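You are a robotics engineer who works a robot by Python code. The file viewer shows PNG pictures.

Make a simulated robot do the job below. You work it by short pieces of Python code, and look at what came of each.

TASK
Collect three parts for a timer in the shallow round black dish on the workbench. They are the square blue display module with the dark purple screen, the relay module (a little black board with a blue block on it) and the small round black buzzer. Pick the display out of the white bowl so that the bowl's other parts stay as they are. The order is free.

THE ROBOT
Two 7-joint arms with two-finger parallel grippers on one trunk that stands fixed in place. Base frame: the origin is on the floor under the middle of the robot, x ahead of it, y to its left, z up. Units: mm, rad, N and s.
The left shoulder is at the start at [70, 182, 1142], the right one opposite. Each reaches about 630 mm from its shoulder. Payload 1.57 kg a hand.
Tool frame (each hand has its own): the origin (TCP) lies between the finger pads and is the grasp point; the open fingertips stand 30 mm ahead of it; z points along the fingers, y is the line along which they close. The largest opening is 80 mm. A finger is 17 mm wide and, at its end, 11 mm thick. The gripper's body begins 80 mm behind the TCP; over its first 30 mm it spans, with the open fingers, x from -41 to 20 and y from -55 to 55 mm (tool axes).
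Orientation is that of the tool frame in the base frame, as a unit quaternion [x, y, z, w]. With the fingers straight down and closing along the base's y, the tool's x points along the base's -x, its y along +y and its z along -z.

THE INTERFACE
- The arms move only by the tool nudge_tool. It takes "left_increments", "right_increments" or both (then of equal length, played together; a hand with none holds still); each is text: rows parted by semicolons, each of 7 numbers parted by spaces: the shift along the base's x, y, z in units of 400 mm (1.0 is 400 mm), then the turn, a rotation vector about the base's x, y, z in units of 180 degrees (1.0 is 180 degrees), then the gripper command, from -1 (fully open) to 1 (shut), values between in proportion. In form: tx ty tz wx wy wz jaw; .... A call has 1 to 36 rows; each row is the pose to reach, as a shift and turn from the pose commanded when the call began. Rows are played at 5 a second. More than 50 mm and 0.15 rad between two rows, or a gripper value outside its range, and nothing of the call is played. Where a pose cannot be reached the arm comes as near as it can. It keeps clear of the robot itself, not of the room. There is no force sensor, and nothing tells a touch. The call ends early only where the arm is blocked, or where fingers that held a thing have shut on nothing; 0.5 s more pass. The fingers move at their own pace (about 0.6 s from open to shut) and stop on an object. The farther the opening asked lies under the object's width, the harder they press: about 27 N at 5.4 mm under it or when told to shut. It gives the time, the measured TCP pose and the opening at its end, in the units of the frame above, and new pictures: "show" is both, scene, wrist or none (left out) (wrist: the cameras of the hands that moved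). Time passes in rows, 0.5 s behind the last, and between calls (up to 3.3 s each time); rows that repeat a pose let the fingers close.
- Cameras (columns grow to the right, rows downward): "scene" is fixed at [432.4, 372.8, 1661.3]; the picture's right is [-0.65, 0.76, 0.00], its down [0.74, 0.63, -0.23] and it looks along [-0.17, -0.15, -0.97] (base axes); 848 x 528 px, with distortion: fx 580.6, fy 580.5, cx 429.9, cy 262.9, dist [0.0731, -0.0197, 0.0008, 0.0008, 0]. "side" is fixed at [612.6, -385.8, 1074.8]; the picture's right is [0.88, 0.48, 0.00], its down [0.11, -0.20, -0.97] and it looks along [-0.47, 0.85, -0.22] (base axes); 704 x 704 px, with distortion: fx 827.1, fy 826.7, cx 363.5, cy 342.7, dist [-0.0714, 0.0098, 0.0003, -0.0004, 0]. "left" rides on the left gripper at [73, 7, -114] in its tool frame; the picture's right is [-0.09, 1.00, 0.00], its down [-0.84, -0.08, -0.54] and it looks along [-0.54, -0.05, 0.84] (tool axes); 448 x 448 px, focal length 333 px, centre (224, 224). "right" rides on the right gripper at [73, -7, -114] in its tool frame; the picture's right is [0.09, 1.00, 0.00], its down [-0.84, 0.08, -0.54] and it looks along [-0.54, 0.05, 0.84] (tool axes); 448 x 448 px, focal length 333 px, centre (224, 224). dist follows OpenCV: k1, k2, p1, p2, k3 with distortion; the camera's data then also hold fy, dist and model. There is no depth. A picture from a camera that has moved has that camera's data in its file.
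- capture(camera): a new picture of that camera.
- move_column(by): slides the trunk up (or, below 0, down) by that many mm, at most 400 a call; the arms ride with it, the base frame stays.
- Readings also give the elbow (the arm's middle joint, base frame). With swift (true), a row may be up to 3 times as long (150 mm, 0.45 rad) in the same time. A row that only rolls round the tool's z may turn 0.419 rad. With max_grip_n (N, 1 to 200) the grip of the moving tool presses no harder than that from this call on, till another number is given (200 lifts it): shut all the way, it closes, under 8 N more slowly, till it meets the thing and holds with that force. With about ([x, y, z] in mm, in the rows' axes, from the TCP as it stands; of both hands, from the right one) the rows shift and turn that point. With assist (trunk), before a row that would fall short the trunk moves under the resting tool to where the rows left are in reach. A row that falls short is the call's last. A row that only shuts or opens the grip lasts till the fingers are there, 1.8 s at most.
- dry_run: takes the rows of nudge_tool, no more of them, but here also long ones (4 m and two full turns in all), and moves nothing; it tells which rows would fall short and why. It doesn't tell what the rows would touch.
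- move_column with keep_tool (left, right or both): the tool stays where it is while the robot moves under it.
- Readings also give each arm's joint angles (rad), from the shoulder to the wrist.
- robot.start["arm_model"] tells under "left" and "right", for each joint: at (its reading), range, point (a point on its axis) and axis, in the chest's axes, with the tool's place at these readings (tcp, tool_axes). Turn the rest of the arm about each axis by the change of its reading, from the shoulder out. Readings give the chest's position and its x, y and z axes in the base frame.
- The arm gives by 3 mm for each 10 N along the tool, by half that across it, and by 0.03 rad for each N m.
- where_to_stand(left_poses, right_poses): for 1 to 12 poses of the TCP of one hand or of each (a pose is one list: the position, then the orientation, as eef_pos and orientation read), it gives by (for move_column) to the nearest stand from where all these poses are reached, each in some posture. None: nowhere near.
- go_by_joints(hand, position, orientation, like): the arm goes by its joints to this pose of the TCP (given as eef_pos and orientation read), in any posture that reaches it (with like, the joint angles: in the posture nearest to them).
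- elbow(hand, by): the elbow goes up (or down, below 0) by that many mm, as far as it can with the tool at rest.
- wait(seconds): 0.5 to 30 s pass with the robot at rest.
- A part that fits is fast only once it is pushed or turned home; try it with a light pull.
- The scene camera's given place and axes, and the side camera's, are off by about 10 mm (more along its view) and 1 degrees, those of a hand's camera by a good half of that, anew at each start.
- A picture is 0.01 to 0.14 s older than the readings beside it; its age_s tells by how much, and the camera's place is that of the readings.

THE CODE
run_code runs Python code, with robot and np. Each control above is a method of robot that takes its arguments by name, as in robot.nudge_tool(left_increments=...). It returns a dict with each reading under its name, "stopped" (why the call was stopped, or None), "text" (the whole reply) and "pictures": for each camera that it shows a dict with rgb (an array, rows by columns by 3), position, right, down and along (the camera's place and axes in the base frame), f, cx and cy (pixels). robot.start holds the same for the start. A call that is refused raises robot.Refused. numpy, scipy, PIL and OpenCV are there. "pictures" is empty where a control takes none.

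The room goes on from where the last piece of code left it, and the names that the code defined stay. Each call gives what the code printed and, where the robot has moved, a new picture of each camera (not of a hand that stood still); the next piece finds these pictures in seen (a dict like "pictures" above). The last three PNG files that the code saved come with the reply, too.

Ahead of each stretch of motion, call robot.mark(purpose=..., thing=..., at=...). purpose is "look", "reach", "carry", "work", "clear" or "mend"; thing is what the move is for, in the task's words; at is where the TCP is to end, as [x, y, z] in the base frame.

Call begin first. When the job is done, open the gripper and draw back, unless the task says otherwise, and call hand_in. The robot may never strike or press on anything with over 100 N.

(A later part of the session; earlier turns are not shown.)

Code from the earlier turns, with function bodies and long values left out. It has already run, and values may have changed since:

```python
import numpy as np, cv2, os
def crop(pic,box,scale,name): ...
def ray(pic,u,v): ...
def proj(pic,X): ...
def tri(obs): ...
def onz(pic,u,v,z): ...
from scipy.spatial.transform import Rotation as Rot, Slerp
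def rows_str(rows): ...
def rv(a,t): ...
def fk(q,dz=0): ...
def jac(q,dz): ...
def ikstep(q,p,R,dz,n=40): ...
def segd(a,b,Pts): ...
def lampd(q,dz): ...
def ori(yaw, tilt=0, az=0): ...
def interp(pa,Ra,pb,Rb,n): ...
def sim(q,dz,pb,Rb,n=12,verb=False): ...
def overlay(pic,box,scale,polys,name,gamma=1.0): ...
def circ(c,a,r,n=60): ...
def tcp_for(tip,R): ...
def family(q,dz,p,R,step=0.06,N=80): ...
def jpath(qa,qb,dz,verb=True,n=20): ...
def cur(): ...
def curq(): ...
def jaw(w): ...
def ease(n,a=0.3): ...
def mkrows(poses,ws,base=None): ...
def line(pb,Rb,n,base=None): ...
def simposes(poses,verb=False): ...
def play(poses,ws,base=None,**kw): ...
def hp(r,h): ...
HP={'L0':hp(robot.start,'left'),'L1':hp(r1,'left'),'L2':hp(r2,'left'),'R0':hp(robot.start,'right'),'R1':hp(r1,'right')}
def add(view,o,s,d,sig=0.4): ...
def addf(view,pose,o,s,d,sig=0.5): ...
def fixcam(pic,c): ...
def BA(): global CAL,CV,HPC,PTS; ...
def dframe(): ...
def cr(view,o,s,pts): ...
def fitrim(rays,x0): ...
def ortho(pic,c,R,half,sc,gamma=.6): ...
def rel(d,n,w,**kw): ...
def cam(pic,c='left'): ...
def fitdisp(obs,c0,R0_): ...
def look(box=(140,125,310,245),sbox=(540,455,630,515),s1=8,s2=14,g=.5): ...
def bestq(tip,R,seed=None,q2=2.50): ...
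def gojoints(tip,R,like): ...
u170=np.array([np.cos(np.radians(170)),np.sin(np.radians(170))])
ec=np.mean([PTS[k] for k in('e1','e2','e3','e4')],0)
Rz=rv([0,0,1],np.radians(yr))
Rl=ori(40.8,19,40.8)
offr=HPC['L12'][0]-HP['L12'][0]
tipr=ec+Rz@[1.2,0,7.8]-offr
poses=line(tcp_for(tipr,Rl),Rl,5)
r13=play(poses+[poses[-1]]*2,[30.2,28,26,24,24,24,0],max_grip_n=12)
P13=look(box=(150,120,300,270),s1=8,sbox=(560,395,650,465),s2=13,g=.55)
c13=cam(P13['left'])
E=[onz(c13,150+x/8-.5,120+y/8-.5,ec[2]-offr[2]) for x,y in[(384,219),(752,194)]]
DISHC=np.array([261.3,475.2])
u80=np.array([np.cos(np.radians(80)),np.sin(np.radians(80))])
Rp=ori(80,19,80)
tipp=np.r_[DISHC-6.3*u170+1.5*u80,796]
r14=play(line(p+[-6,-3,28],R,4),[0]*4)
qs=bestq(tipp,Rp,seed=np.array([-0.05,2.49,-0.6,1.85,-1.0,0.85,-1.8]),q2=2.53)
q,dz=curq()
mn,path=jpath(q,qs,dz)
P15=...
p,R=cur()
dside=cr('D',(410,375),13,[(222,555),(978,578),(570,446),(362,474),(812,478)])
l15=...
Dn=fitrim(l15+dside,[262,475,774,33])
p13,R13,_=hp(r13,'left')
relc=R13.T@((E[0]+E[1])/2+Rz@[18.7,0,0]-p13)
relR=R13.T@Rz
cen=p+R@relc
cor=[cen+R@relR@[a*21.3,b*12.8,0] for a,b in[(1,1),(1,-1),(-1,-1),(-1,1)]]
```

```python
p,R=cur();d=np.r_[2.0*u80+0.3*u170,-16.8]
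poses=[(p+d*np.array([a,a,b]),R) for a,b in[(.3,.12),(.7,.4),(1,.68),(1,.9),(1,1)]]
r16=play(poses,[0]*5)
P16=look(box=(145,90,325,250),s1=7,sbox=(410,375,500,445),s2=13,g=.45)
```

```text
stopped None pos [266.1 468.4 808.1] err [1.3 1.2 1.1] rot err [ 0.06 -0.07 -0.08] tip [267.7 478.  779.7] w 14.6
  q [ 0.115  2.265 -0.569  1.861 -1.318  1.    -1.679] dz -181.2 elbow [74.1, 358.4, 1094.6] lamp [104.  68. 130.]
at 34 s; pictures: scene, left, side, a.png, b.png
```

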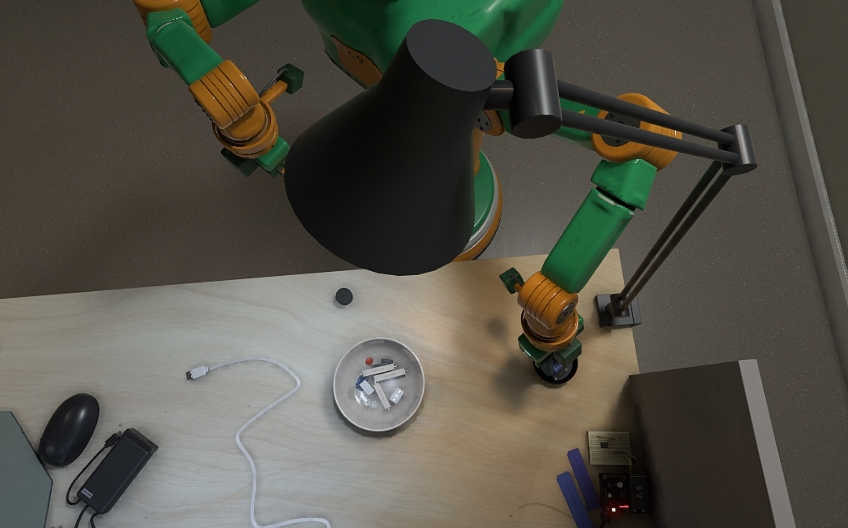

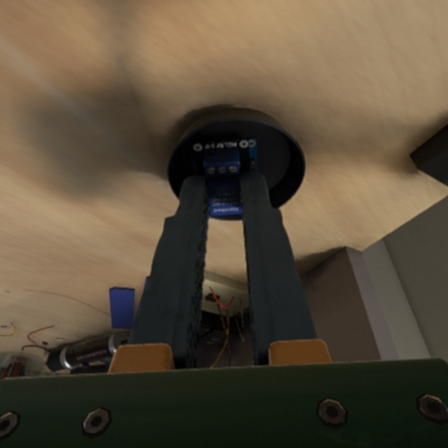

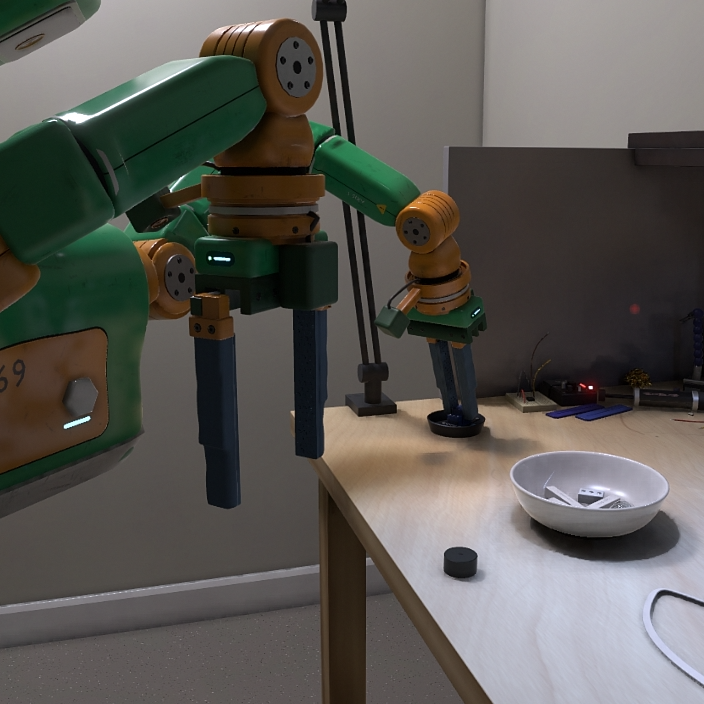

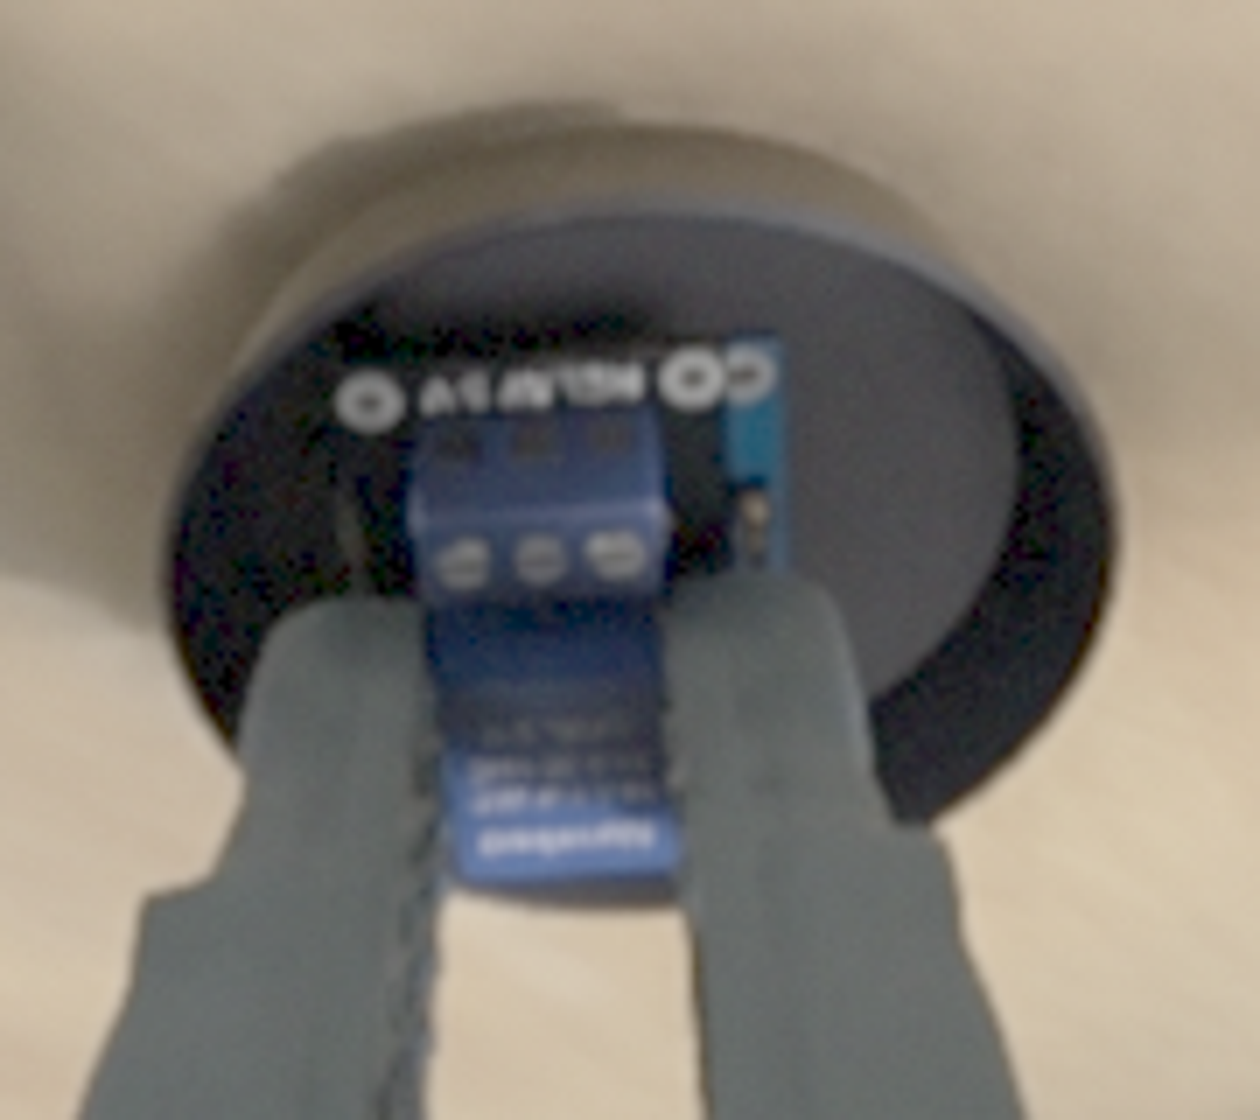

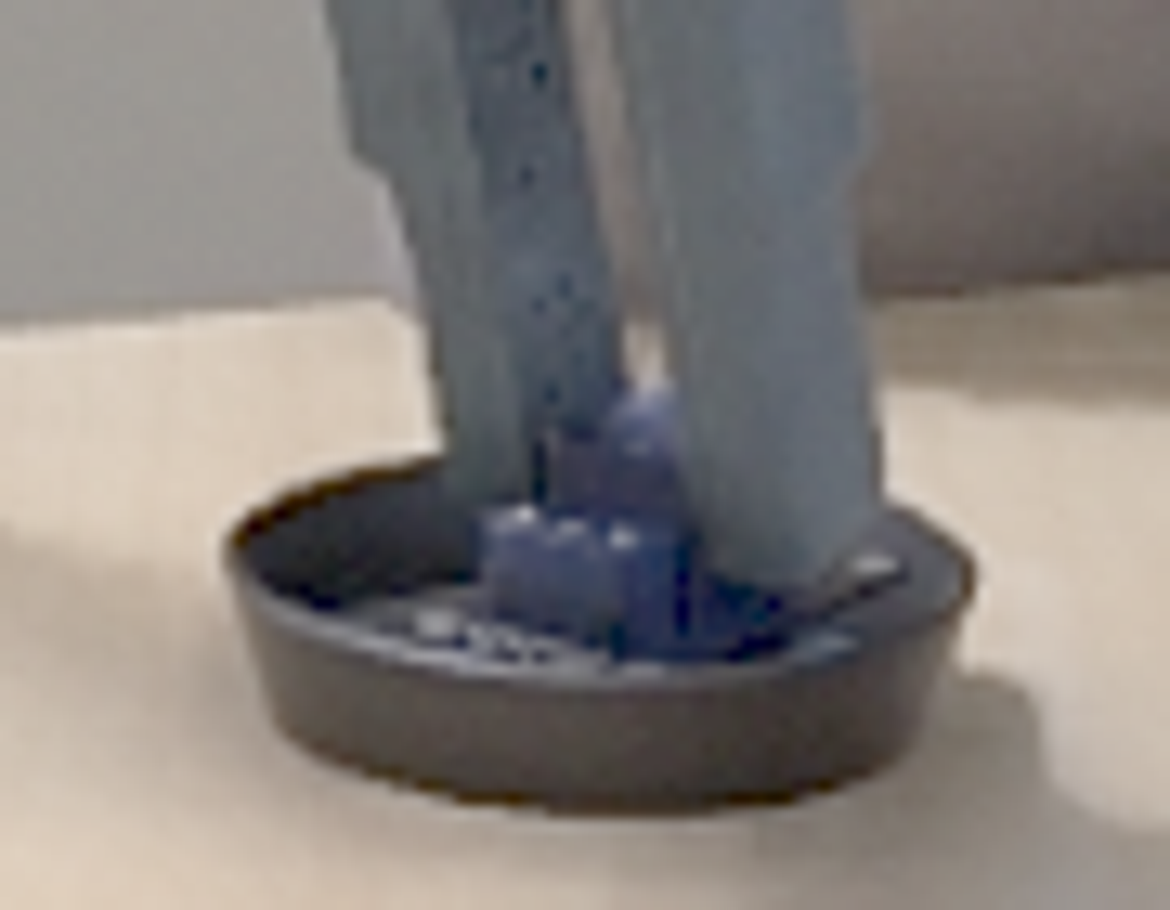

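```python
CV['L16']=cam(P16['left']);p,R=cur()
l16=cr('L16',(145,90),7,[(158,580),(183,460),(180,680),(235,765),(1122,545),(1095,430),(1085,660),(1010,760),(935,820),(600,912),(650,192)])
Dn=fitrim(l16+dside,[262,475,774,33])
e2,e=tri([(CV['L16'],145+692/7-.5,90+379/7-.5),(CV['D'],410+437/13-.5,375+625/13-.5)]);print('e2',e2,e,'by hand',p+R@(relc+relR@[-18.7,10.5,0]))
cen=e2-R@relR@[-18.7,10.5,0];print('centre rel dish',(cen[:2]-Dn[:2])@u170,(cen[:2]-Dn[:2])@u80,cen[2]-Dn[2])
cen=p+R@relc;print(cen,(cen[:2]-Dn[:2])@u170,(cen[:2]-Dn[:2])@u80)
for z in (763,764,765,766,767,768):
    B=onz(CV['L16'],145+745/7-.5,90+372/7-.5,z);C=B+np.r_[27*u80,0];print(z,B.round(1),((proj(CV['D'],C)+.5-[410,375])*13).round())
```

```text
[261.6 474.4 773.9  33.2] [-0.3 -0.1 -0.5 -0.6  0.4  0.2 -0.2 -0.4 -0.5 -0.6  0.6 -0.4  1.4  1.
 -0.1  0.8]
e2 [253.9 457.2 772.1] [0.4, 0.4] by hand [254.03274157 459.63443516 772.22189557]
centre rel dish -5.995536623888606 0.3320603944491337 -1.946855831453945
[267.74351326 476.12511011 772.11063431] -5.7035263203642605 2.752561344102998
763 [250.9 464.4 763. ] [[593. 623.]]
764 [250.8 463.6 764. ] [[590. 614.]]
765 [250.7 462.9 765. ] [[586. 606.]]
766 [250.7 462.1 766. ] [[582. 598.]]
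767 [250.6 461.3 767. ] [[579. 590.]]
768 [250.5 460.5 768. ] [[575. 582.]]
at 34 s; pictures: none, as the robot has not moved
```

```python
p,R=cur();d=np.r_[-0.4*u80,-2.8]
r17=play([(p+d*.6,R),(p+d,R),(p+d,R),(p+d,R)],[0,0,0,20])
P17=look(box=(145,90,325,250),s1=7,sbox=(410,375,500,445),s2=13,g=.45)
```

```text
stopped None pos [265.4 467.4 804.4] err [-0.6 -0.6 -0.9] rot err [ 0.16 -0.19  0.05] tip [267.1 477.1 776.1] w 20.0
  q [ 0.113  2.264 -0.576  1.876 -1.333  0.984 -1.656] dz -181.2 elbow [74.1, 358.4, 1094.6] lamp [104.  68. 130.]
at 36 s; pictures: scene, left, side, a.png, b.png
```

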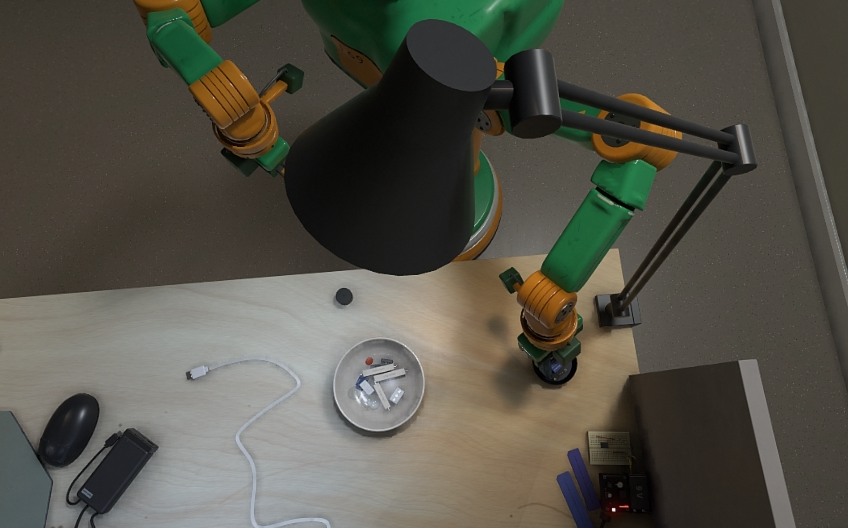

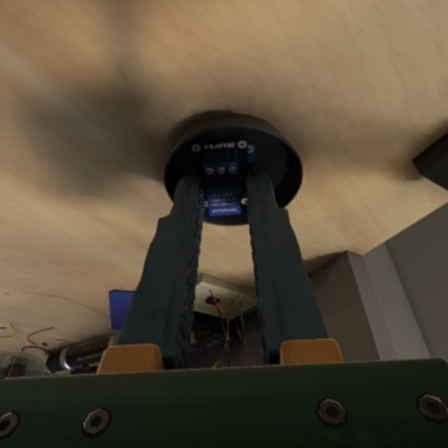

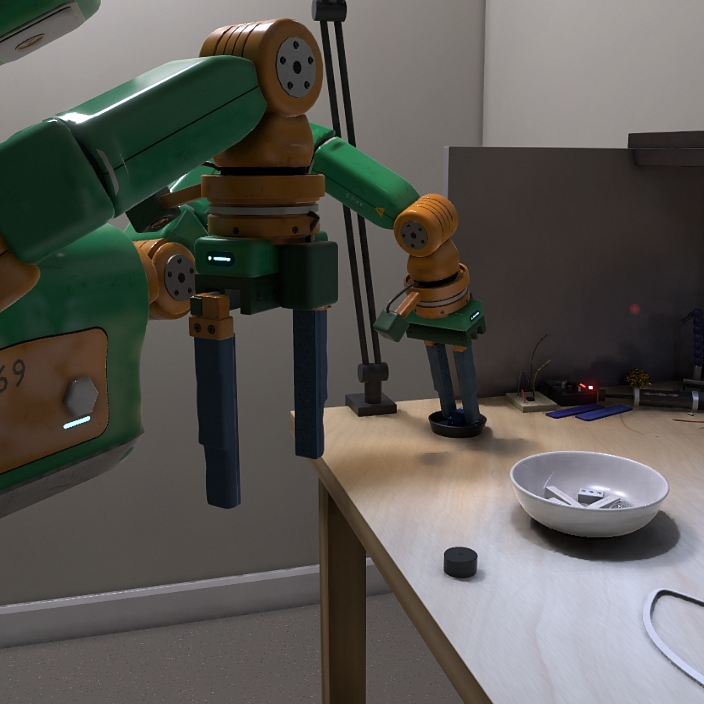

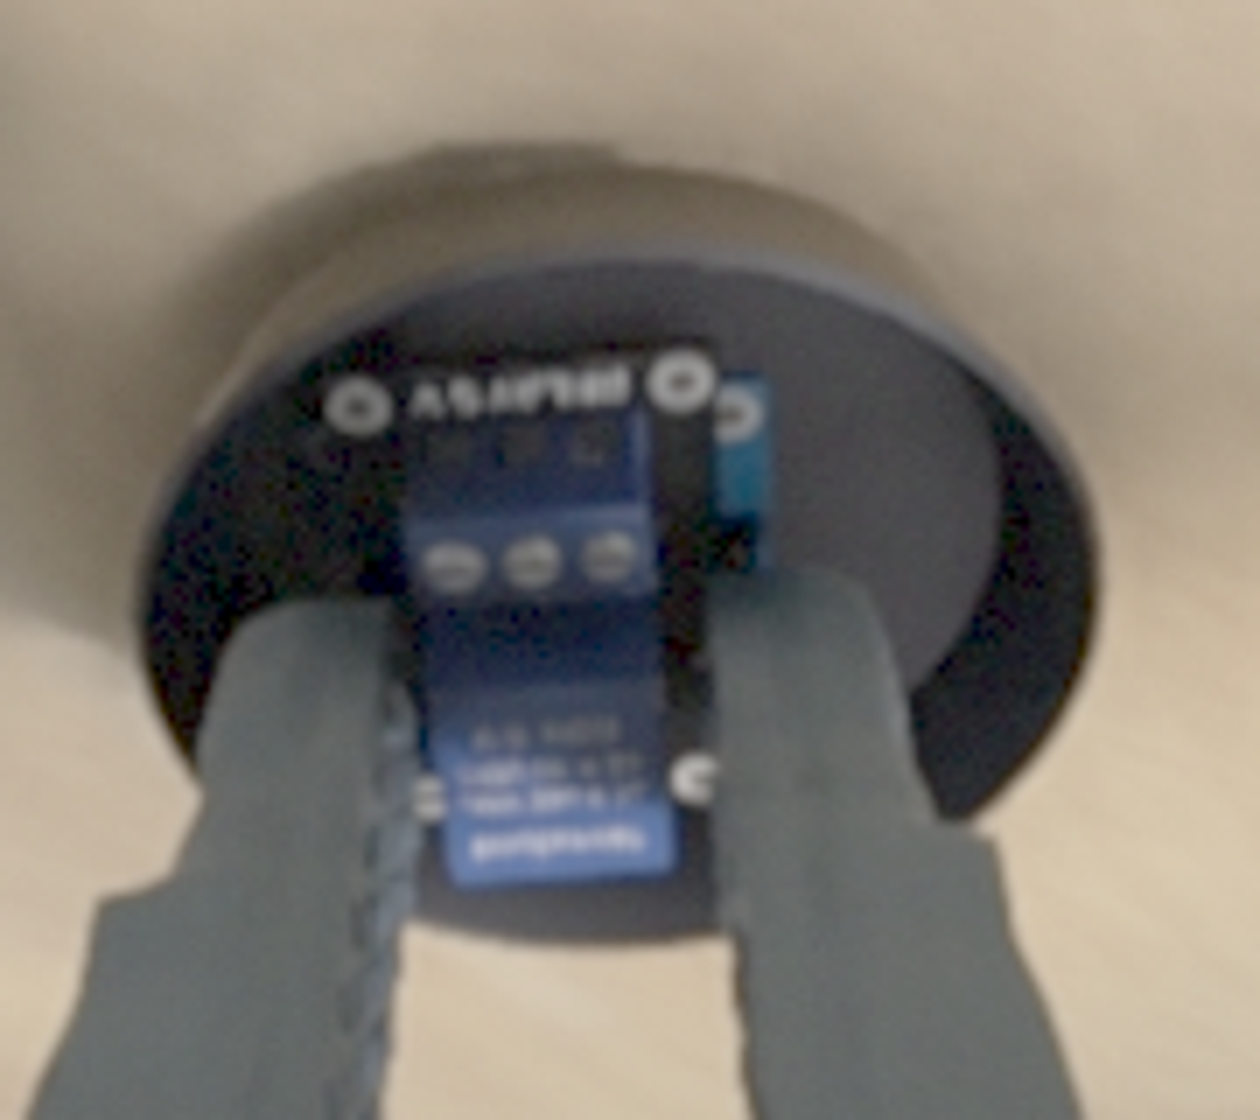

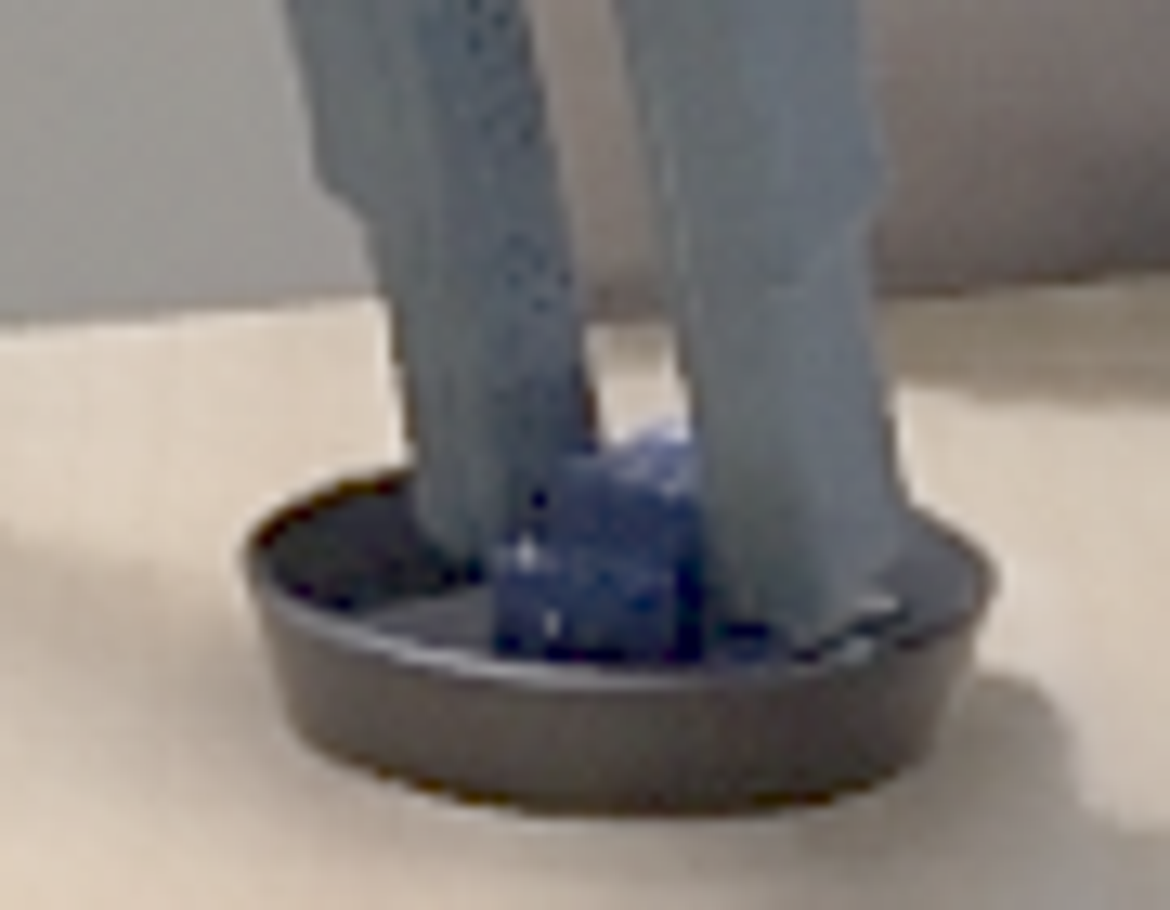

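```python
p,R=cur()
robot.mark(purpose='clear',thing='relay module',at=[266,461,832])
r18=play(line(p+[0,-6,28],R,4),[20]*4)
P18=look(box=(145,70,325,230),s1=7,sbox=(410,375,500,445),s2=13,g=.45)
def bez(P_,Ra,Rb,n):
    from math import comb
    w=Rot.from_matrix(Rb@Ra.T).as_rotvec();m=len(P_)-1
    return [(sum(comb(m,i)*s**i*(1-s)**(m-i)*np.array(P_[i],float) for i in range(m+1)),Rot.from_rotvec(w*s).as_matrix()@Ra) for s in ease(n)]
Rb=ori(20,14,20);buz=PTS['buz'];tipb=np.r_[buz[:2],766.3];preb=tipb-24*Rb[:,2]
p,R=cur();pe=tcp_for(preb,Rb)
poses=bez([p,p+(pe-p)/3+[0,0,25],p+(pe-p)*.72+[-8,0,30],pe],R,Rb,16)
simposes(poses+[(tcp_for(tipb,Rb),Rb)],True)
print(robot.dry_run(left_increments=rows_str(mkrows(poses+[(tcp_for(tipb,Rb),Rb)],[38]*17)))['text'])
```

```text
stopped None pos [267.3 461.4 832.8] err [1.9 0.  0.4] rot err [0. 0. 0.] tip [269.  471.1 804.5] w 20.0
  q [ 0.161  2.314 -0.531  1.862 -1.258  1.07  -1.709] dz -181.2 elbow [67.0, 348.8, 1102.3] lamp [111.  72. 132.]
[269. 457. 834.] [ 0.15  2.32 -0.51  1.87 -1.25  1.08 -1.7 ] 0.0 [110.  74. 136.]
[273. 446. 836.] [ 0.15  2.33 -0.48  1.91 -1.25  1.08 -1.7 ] 0.0 [110.  79. 143.]
[280. 428. 839.] [ 0.14  2.34 -0.42  1.96 -1.24  1.09 -1.7 ] 0.0 [109.  86. 155.]
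[288. 405. 842.] [ 0.11  2.35 -0.34  2.01 -1.23  1.09 -1.69] 0.0 [108.  95. 172.]
[297. 380. 844.] [ 0.08  2.37 -0.24  2.06 -1.21  1.1  -1.68] 0.0 [105. 105. 191.]
[306. 355. 846.] [ 0.02  2.38 -0.14  2.09 -1.19  1.09 -1.67] 0.0 [103. 117. 212.]
[315. 330. 846.] [-0.04  2.41 -0.03  2.12 -1.17  1.08 -1.66] 0.0 [103. 130. 233.]
[324. 304. 846.] [-0.11  2.44  0.08  2.13 -1.14  1.07 -1.66] 0.0 [105. 144. 255.]
[333. 279. 845.] [-0.19  2.47  0.18  2.13 -1.12  1.04 -1.67] 0.0 [111. 161. 277.]
[342. 255. 842.] [-0.27  2.52  0.28  2.12 -1.1   1.02 -1.68] 0.0 [121. 178. 299.]
[351. 231. 839.] [-0.36  2.53  0.39  2.09 -1.11  1.02 -1.67] 0.0 [129. 193. 320.]
[361. 208. 834.] [-0.47  2.53  0.53  2.06 -1.15  1.05 -1.67] 0.0 [140. 208. 338.]
[369. 188. 829.] [-0.59  2.53  0.65  2.02 -1.2   1.09 -1.67] 0.0 [151. 221. 353.]
[376. 173. 824.] [-0.69  2.54  0.76  1.99 -1.24  1.12 -1.67] 0.0 [162. 233. 365.]
[380. 163. 820.] [-0.75  2.54  0.83  1.96 -1.27  1.14 -1.68] 0.0 [169. 240. 372.]
[382. 160. 819.] [-0.78  2.54  0.85  1.95 -1.28  1.15 -1.69] 0.0 [172. 243. 374.]
[387. 162. 795.] [-0.86  2.54  0.83  1.95 -1.36  1.1  -1.65] 0.0 [177. 249. 377.]
end [-0.86  2.54  0.83  1.95 -1.36  1.1  -1.65] 0.0 lamp [103.  74. 136.]
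every row is in reach
at 37 s; pictures: scene, left, side, a.png, b.png
```

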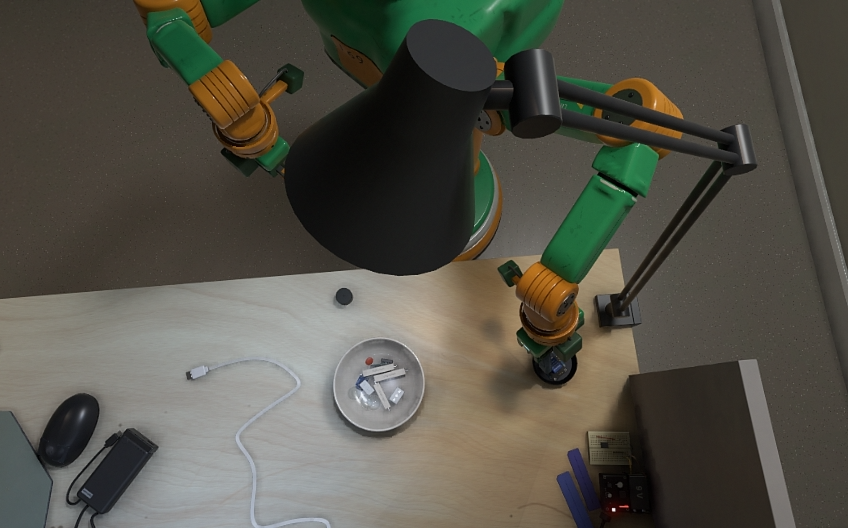

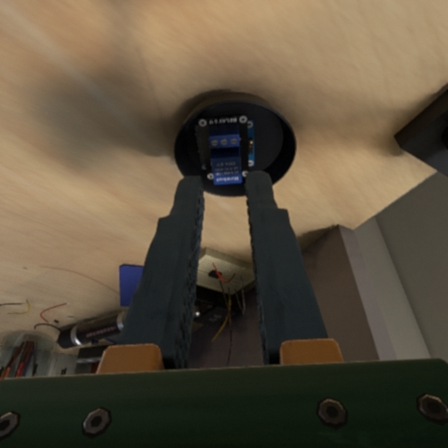

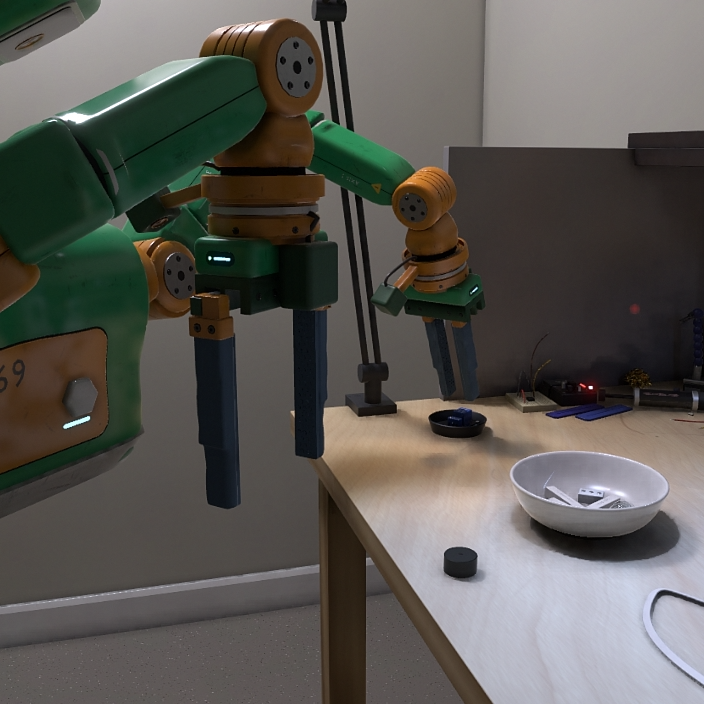

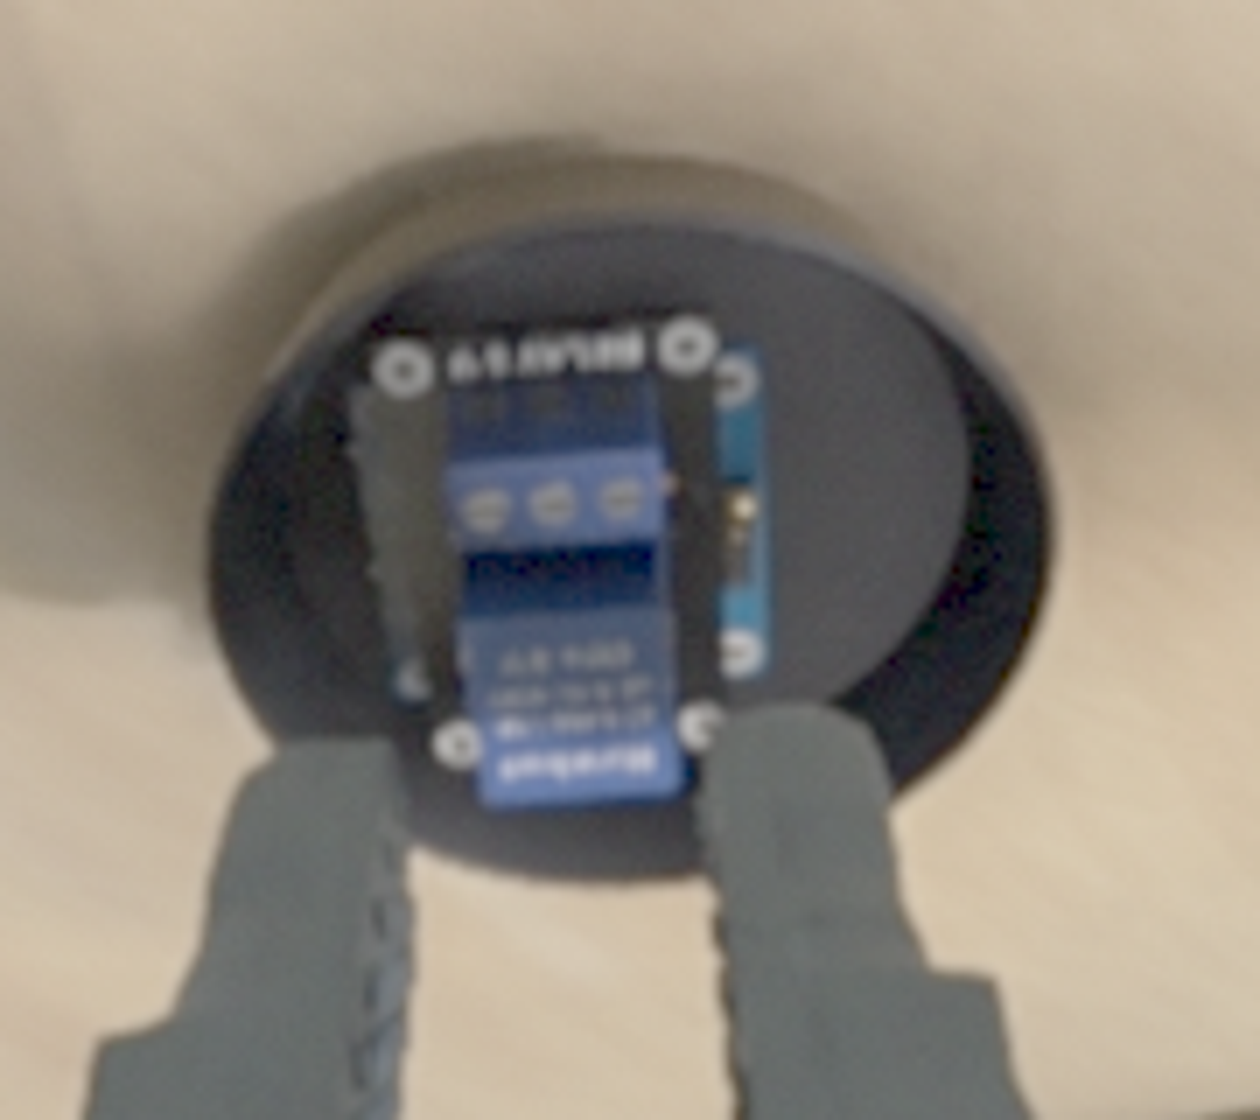

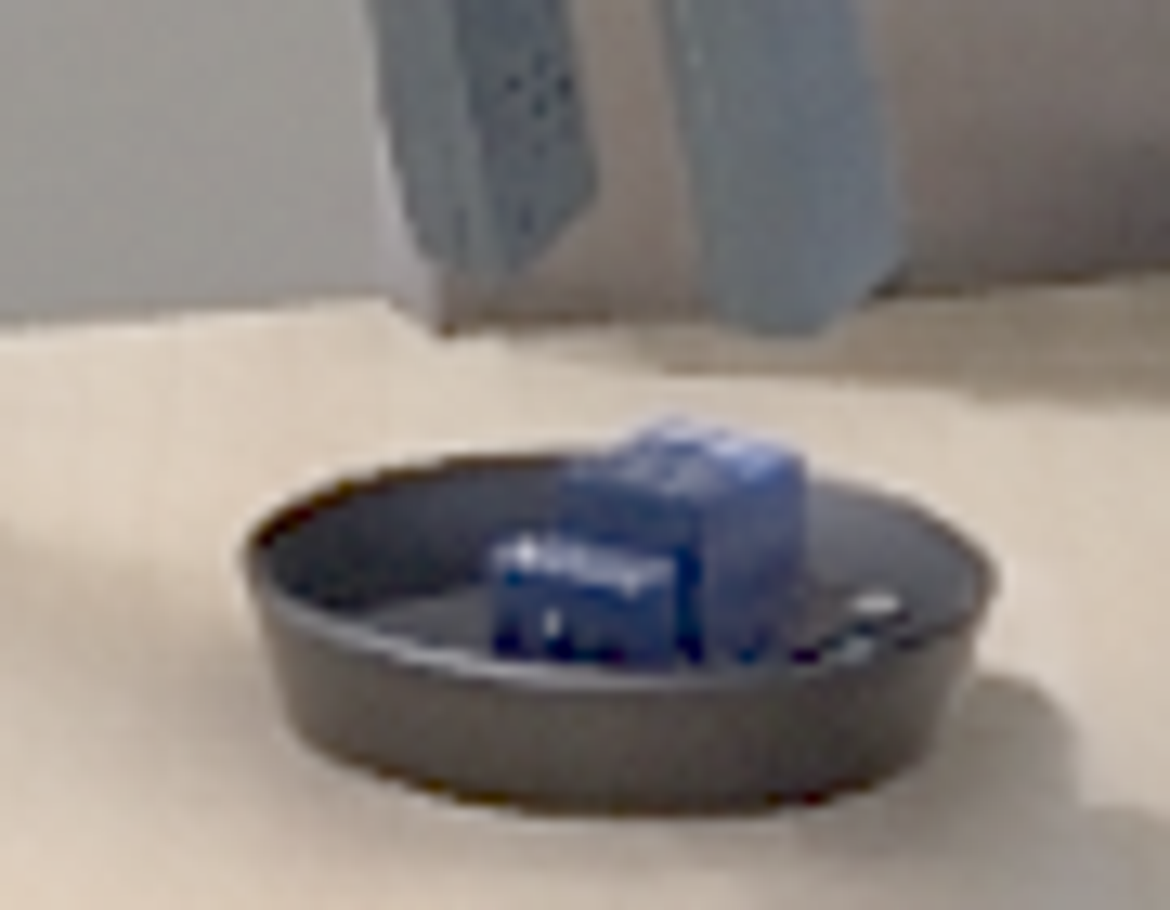

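```python
CV['L18']=cam(P18['left'])
l18=cr('L18',(145,70),7,[(203,570),(228,450),(225,670),(275,742),(1060,530),(1035,420),(1025,650),(960,745),(895,803),(620,885),(440,858),(650,210)])
dside2=cr('D',(410,375),13,[(242,557),(1000,580),(560,447),(382,476),(850,482)])
Dn=fitrim(l18+dside2,[262,475,774,33])
for nm,uv,z in [('e1',(404,368),769),('e2',(688,346),769),('e3',(704,724),769),('e4',(459,744),769),('b2',(676,607),784),('b3',(684,794),784),('t2',(666,448),779)]:
    X=onz(CV['L18'],145+uv[0]/7-.5,70+uv[1]/7-.5,z);print(nm,X.round(1),((X[:2]-Dn[:2])@u170).round(1),((X[:2]-Dn[:2])@u80).round(1))
robot.mark(purpose='reach',thing='buzzer',at=[float(x) for x in tcp_for(tipb,Rb).round()])
r19=play(poses,np.minimum(38,np.linspace(20,50,16)))
P19=look(box=(150,100,300,250),s1=8,sbox=(410,500,510,590),s2=11,g=.55)
```

```text
[263.  478.  773.3  33.7] [ 0.  -0.  -0.  -0.4  0.3  0.2 -0.3 -0.2  0.1 -0.1 -0.  -0.1  0.   0.4
  0.6 -0.4  0.3]
e1 [274.8 455.9 769. ] -15.5 -19.8
e2 [254.  459.8 769. ] 5.7 -19.5
e3 [260.7 497.2 769. ] 5.6 18.5
e4 [281.8 493.5 769. ] -15.8 18.5
b2 [258.4 471.2 784. ] 3.4 -7.5
b3 [261.9 490.3 784. ] 3.2 12.0
t2 [256.5 460.9 779. ] 3.4 -18.0
stopped None pos [380.5 158.5 819.4] err [-1.5 -1.1  0.7] rot err [-0.2   0.32  0.05] tip [387.2 160.9 790.2] w 37.9
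  q [-0.805  2.51   0.892  1.962 -1.307  1.19  -1.674] dz -179.3 elbow [213.2, 295.2, 1081.4] lamp [169. 240. 372.]
at 41 s; pictures: scene, left, side, a.png, b.png
```

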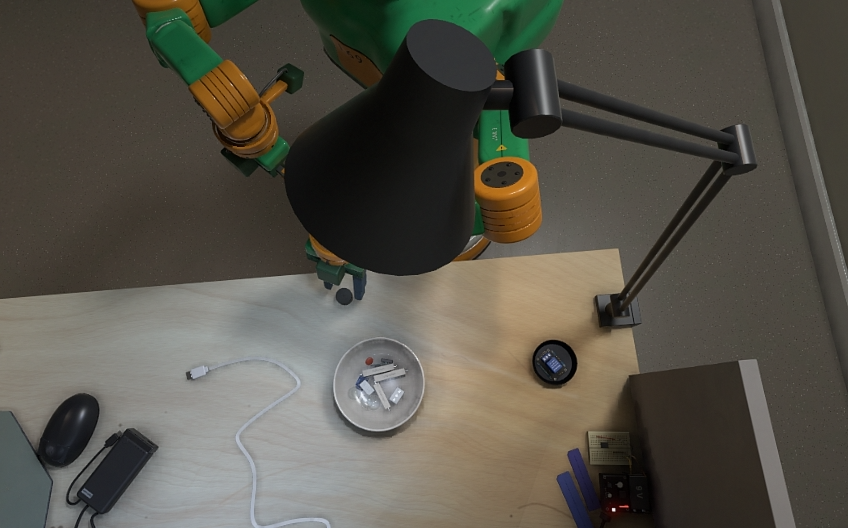

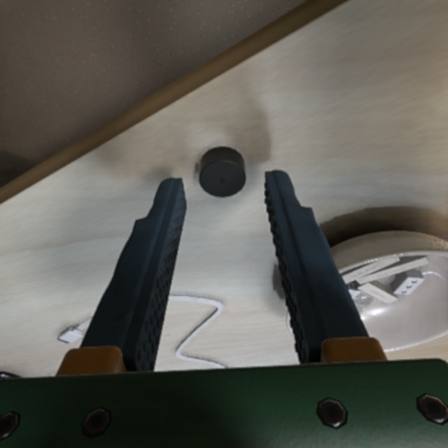

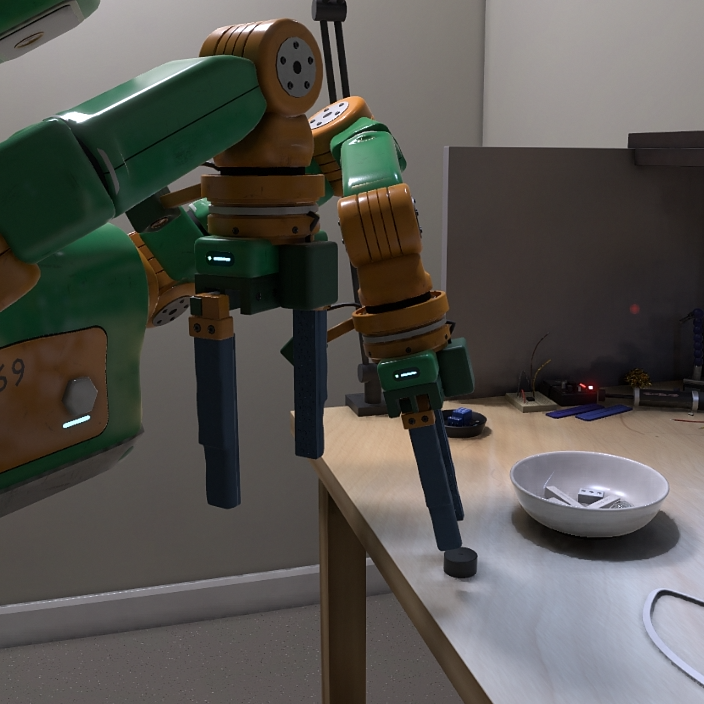

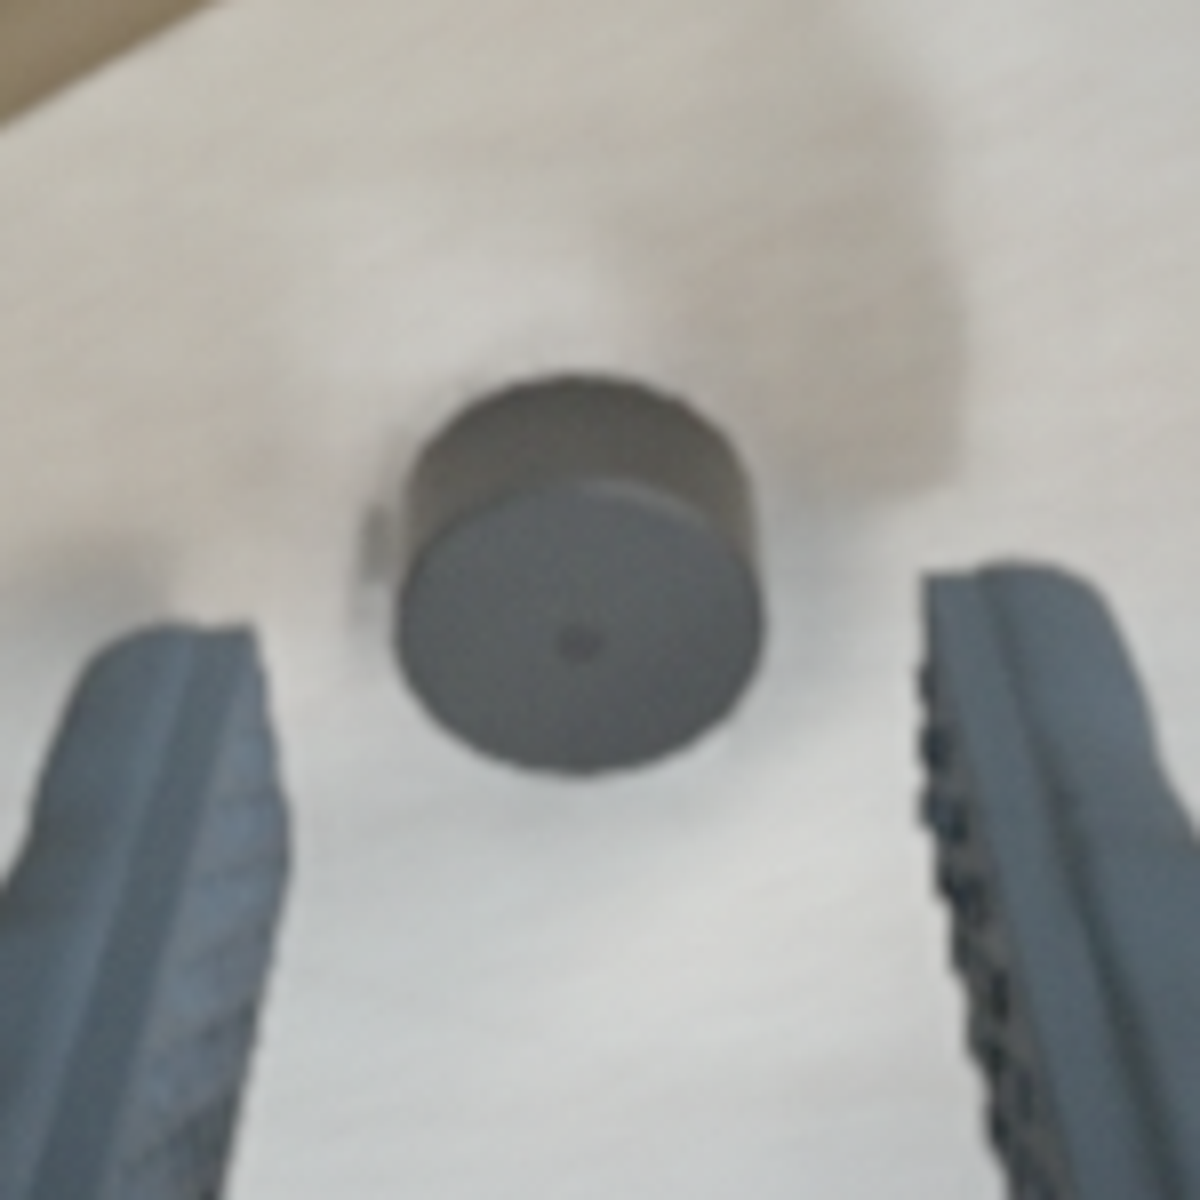

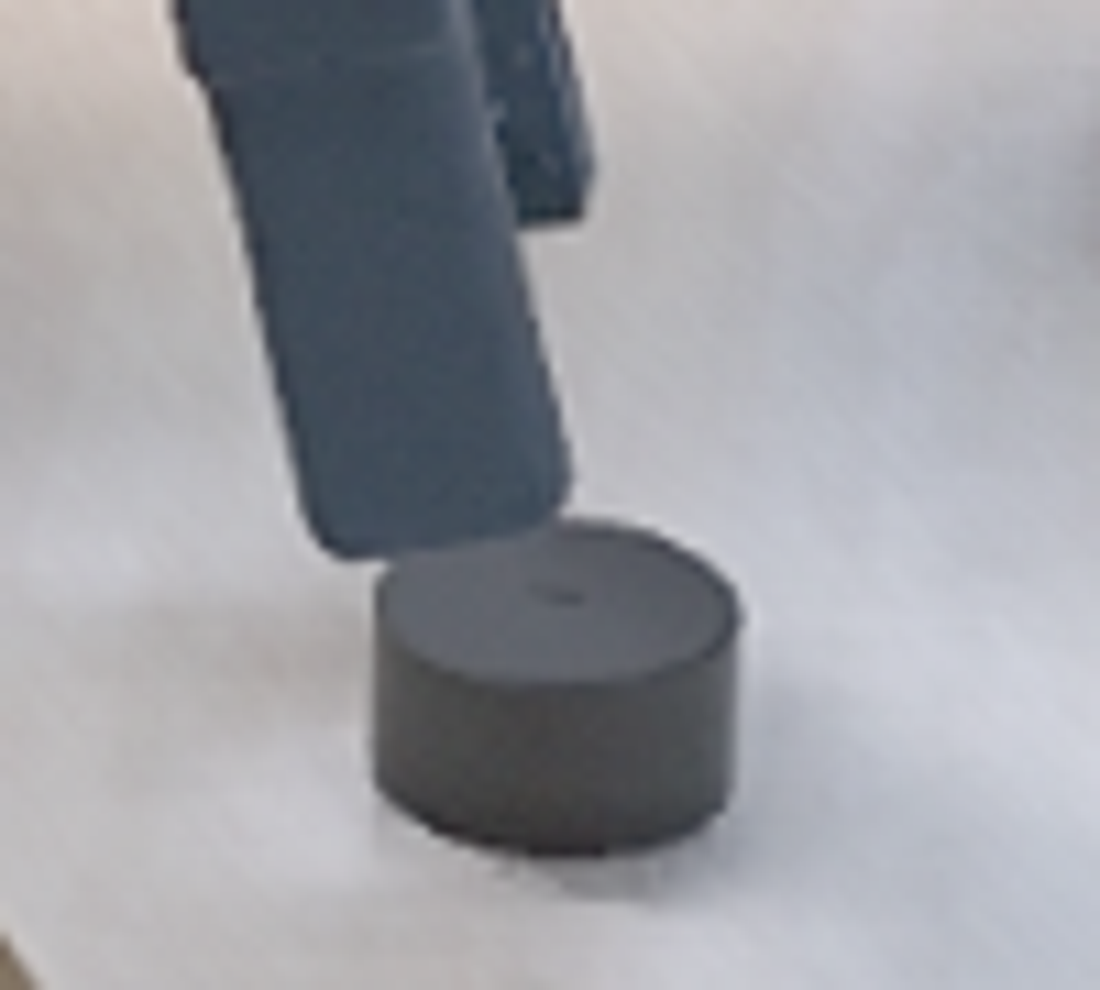

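```python
CV['L19']=cam(P19['left']);p,R=cur()
bz,e=tri([(CV['L19'],150+579/8-.5,100+642/8-.5),(CV['D'],410+559/11-.5,500+594/11-.5)]);print(bz,e)
top=cr('L19',(150,100),8,[(390,630),(770,625),(582,778),(440,730),(720,733),(580,478)])+cr('D',(410,500),11,[(370,600),(748,610),(560,688),(620,524),(690,550)])
BT=fitrim(top,[394,164,773,13])
BB=fitrim(cr('L19',(150,100),8,[(580,370),(480,400),(680,398),(425,455),(735,455)])+cr('D',(410,500),11,[(555,860),(440,838),(670,842),(385,795)]),[394,164,760,13])
print((proj(CV['D'],p+R@[-7.7,19.8,30])+.5-[410,500])*11)
overlay(seen['scene'],(525,332,585,392),16,[],'a.png',0.5)
```

```text
[394.9 162.8 773.9] [0.1, 0.1]
[394.8 162.9 773.3  12.9] [-0.  -0.2 -0.2 -0.1  0.  -0.1  0.2  0.3 -0.1  0.1 -0. ]
[394.6 162.9 759.6  11.8] [-0.  -0.2 -0.1  0.   0.1 -0.1  0.1 -0.   0.1]
[[570.27532089 231.04340988]]
at 41 s; pictures: a.png
```

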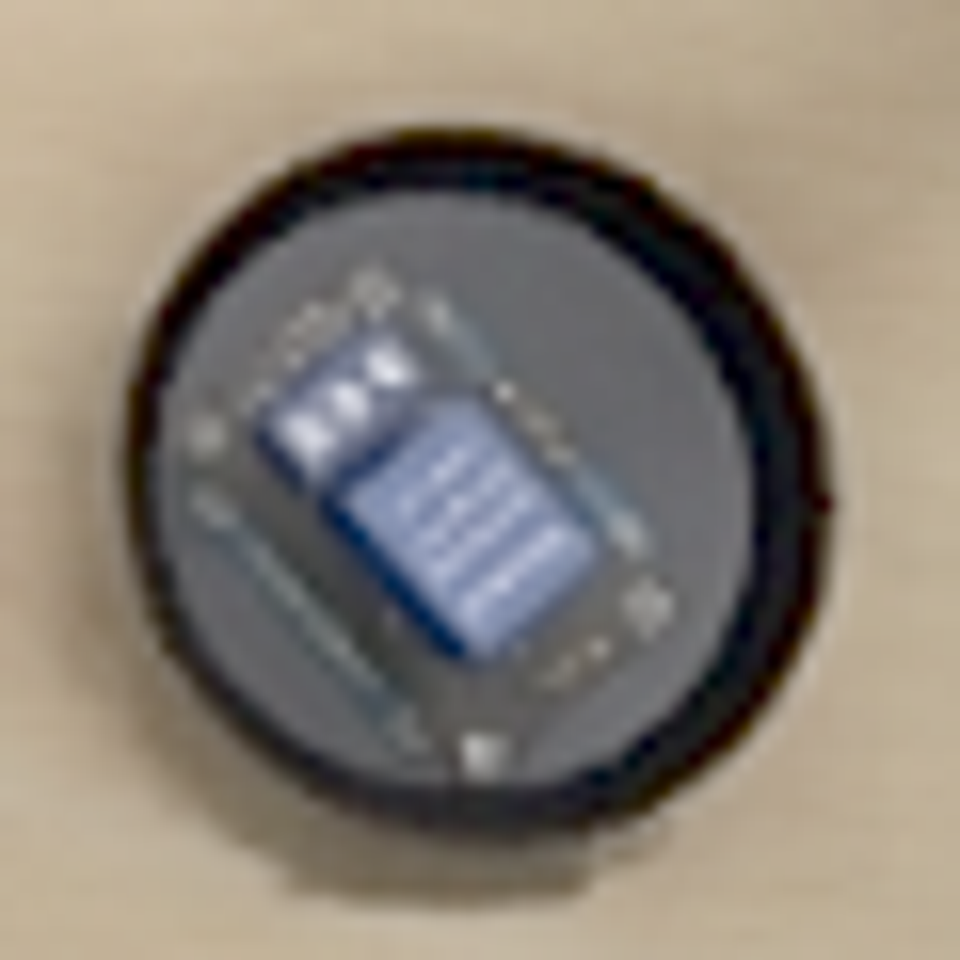

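```python
tipb=np.array([394.9,162.9,767.5])
poses=line(tcp_for(tipb,Rb),Rb,5)
r20=play(poses+[poses[-1]]*2,[38,38,34,34,34,34,0],max_grip_n=10)
P20=look(box=(150,120,300,270),s1=8,sbox=(410,500,510,590),s2=11,g=.55)
DISHC=np.array([262.9,476.0])
Rq=ori(170,8,170);tipq=np.r_[DISHC+17*u170,802]
q,dz=curq();p,R=cur();ql=ikstep(q,p+[-10,8,50],R,dz)[0]
for q2 in (2.48,2.3):
    qs=bestq(tipq,Rq,seed=np.array([-0.46,2.45,-0.69,1.25,-0.24,1.19,-0.97]),q2=q2);print(qs.round(2),jpath(ql,qs,dz)[0])
```

```text
stopped None pos [389.4 161.2 796. ] err [ 1.3  0.8 -0.6] rot err [-0.01 -0.12  0.08] tip [396.3 163.7 766.9] w 24.9
  q [-0.867  2.527  0.85   1.944 -1.377  1.122 -1.655] dz -179.3 elbow [224.6, 293.3, 1075.3] lamp [175. 247. 376.]
    [386. 172. 817.] [ 0.23  0.08 -0.97] [ 204.  305. 1090.] [159. 227. 361.]
    [375. 205. 801.] [ 0.12  0.12 -0.99] [ 201.  307. 1091.] [152. 221. 356.]
    [363. 238. 789.] [ 0.01  0.13 -0.99] [ 198.  309. 1093.] [145. 212. 339.]
    [350. 268. 781.] [-0.07  0.13 -0.99] [ 194.  311. 1094.] [138. 201. 316.]
    [336. 298. 776.] [-0.14  0.11 -0.98] [ 190.  314. 1096.] [131. 189. 291.]
    [323. 328. 774.] [-0.19  0.08 -0.98] [ 185.  316. 1097.] [125. 175. 265.]
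    [309. 357. 774.] [-0.21  0.05 -0.98] [ 179.  319. 1099.] [119. 160. 237.]
    [295. 387. 777.] [-0.21  0.02 -0.98] [ 173.  322. 1101.] [113. 144. 209.]
    [280. 417. 783.] [-0.2   0.01 -0.98] [ 167.  324. 1103.] [109. 127. 181.]
    [264. 448. 791.] [-0.17  0.01 -0.99] [ 160.  327. 1105.] [106. 111. 154.]
    [246. 479. 802.] [-0.14  0.02 -0.99] [ 153.  329. 1107.] [104.  94. 128.]
[-0.41  2.48 -0.7   1.28 -0.31  1.2  -0.95] [104.  94. 128.]
    [386. 172. 817.] [ 0.23  0.08 -0.97] [ 204.  305. 1090.] [159. 227. 361.]
    [385. 209. 811.] [ 0.17  0.13 -0.98] [ 198.  310. 1092.] [148. 216. 355.]
    [380. 245. 807.] [ 0.1   0.15 -0.98] [ 190.  315. 1094.] [137. 203. 337.]
    [372. 281. 805.] [ 0.04  0.16 -0.99] [ 183.  320. 1095.] [127. 188. 314.]
    [361. 314. 803.] [-0.01  0.16 -0.99] [ 175.  325. 1096.] [117. 172. 289.]
    [348. 347. 802.] [-0.05  0.15 -0.99] [ 167.  331. 1096.] [108. 155. 263.]
    [331. 377. 802.] [-0.09  0.13 -0.99] [ 158.  336. 1096.] [100. 138. 236.]
    [313. 405. 802.] [-0.11  0.1  -0.99] [ 149.  341. 1096.] [ 94. 119. 209.]
    [293. 432. 802.] [-0.13  0.08 -0.99] [ 141.  346. 1095.] [ 89. 101. 181.]
    [270. 456. 802.] [-0.14  0.05 -0.99] [ 132.  351. 1093.] [ 87.  82. 154.]
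    [246. 479. 802.] [-0.14  0.02 -0.99] [ 123.  355. 1091.] [ 86.  64. 128.]
[-0.23  2.29 -0.5   1.28 -0.7   1.32 -0.73] [ 86.  64. 128.]
at 44 s; pictures: scene, left, side, a.png, b.png
```

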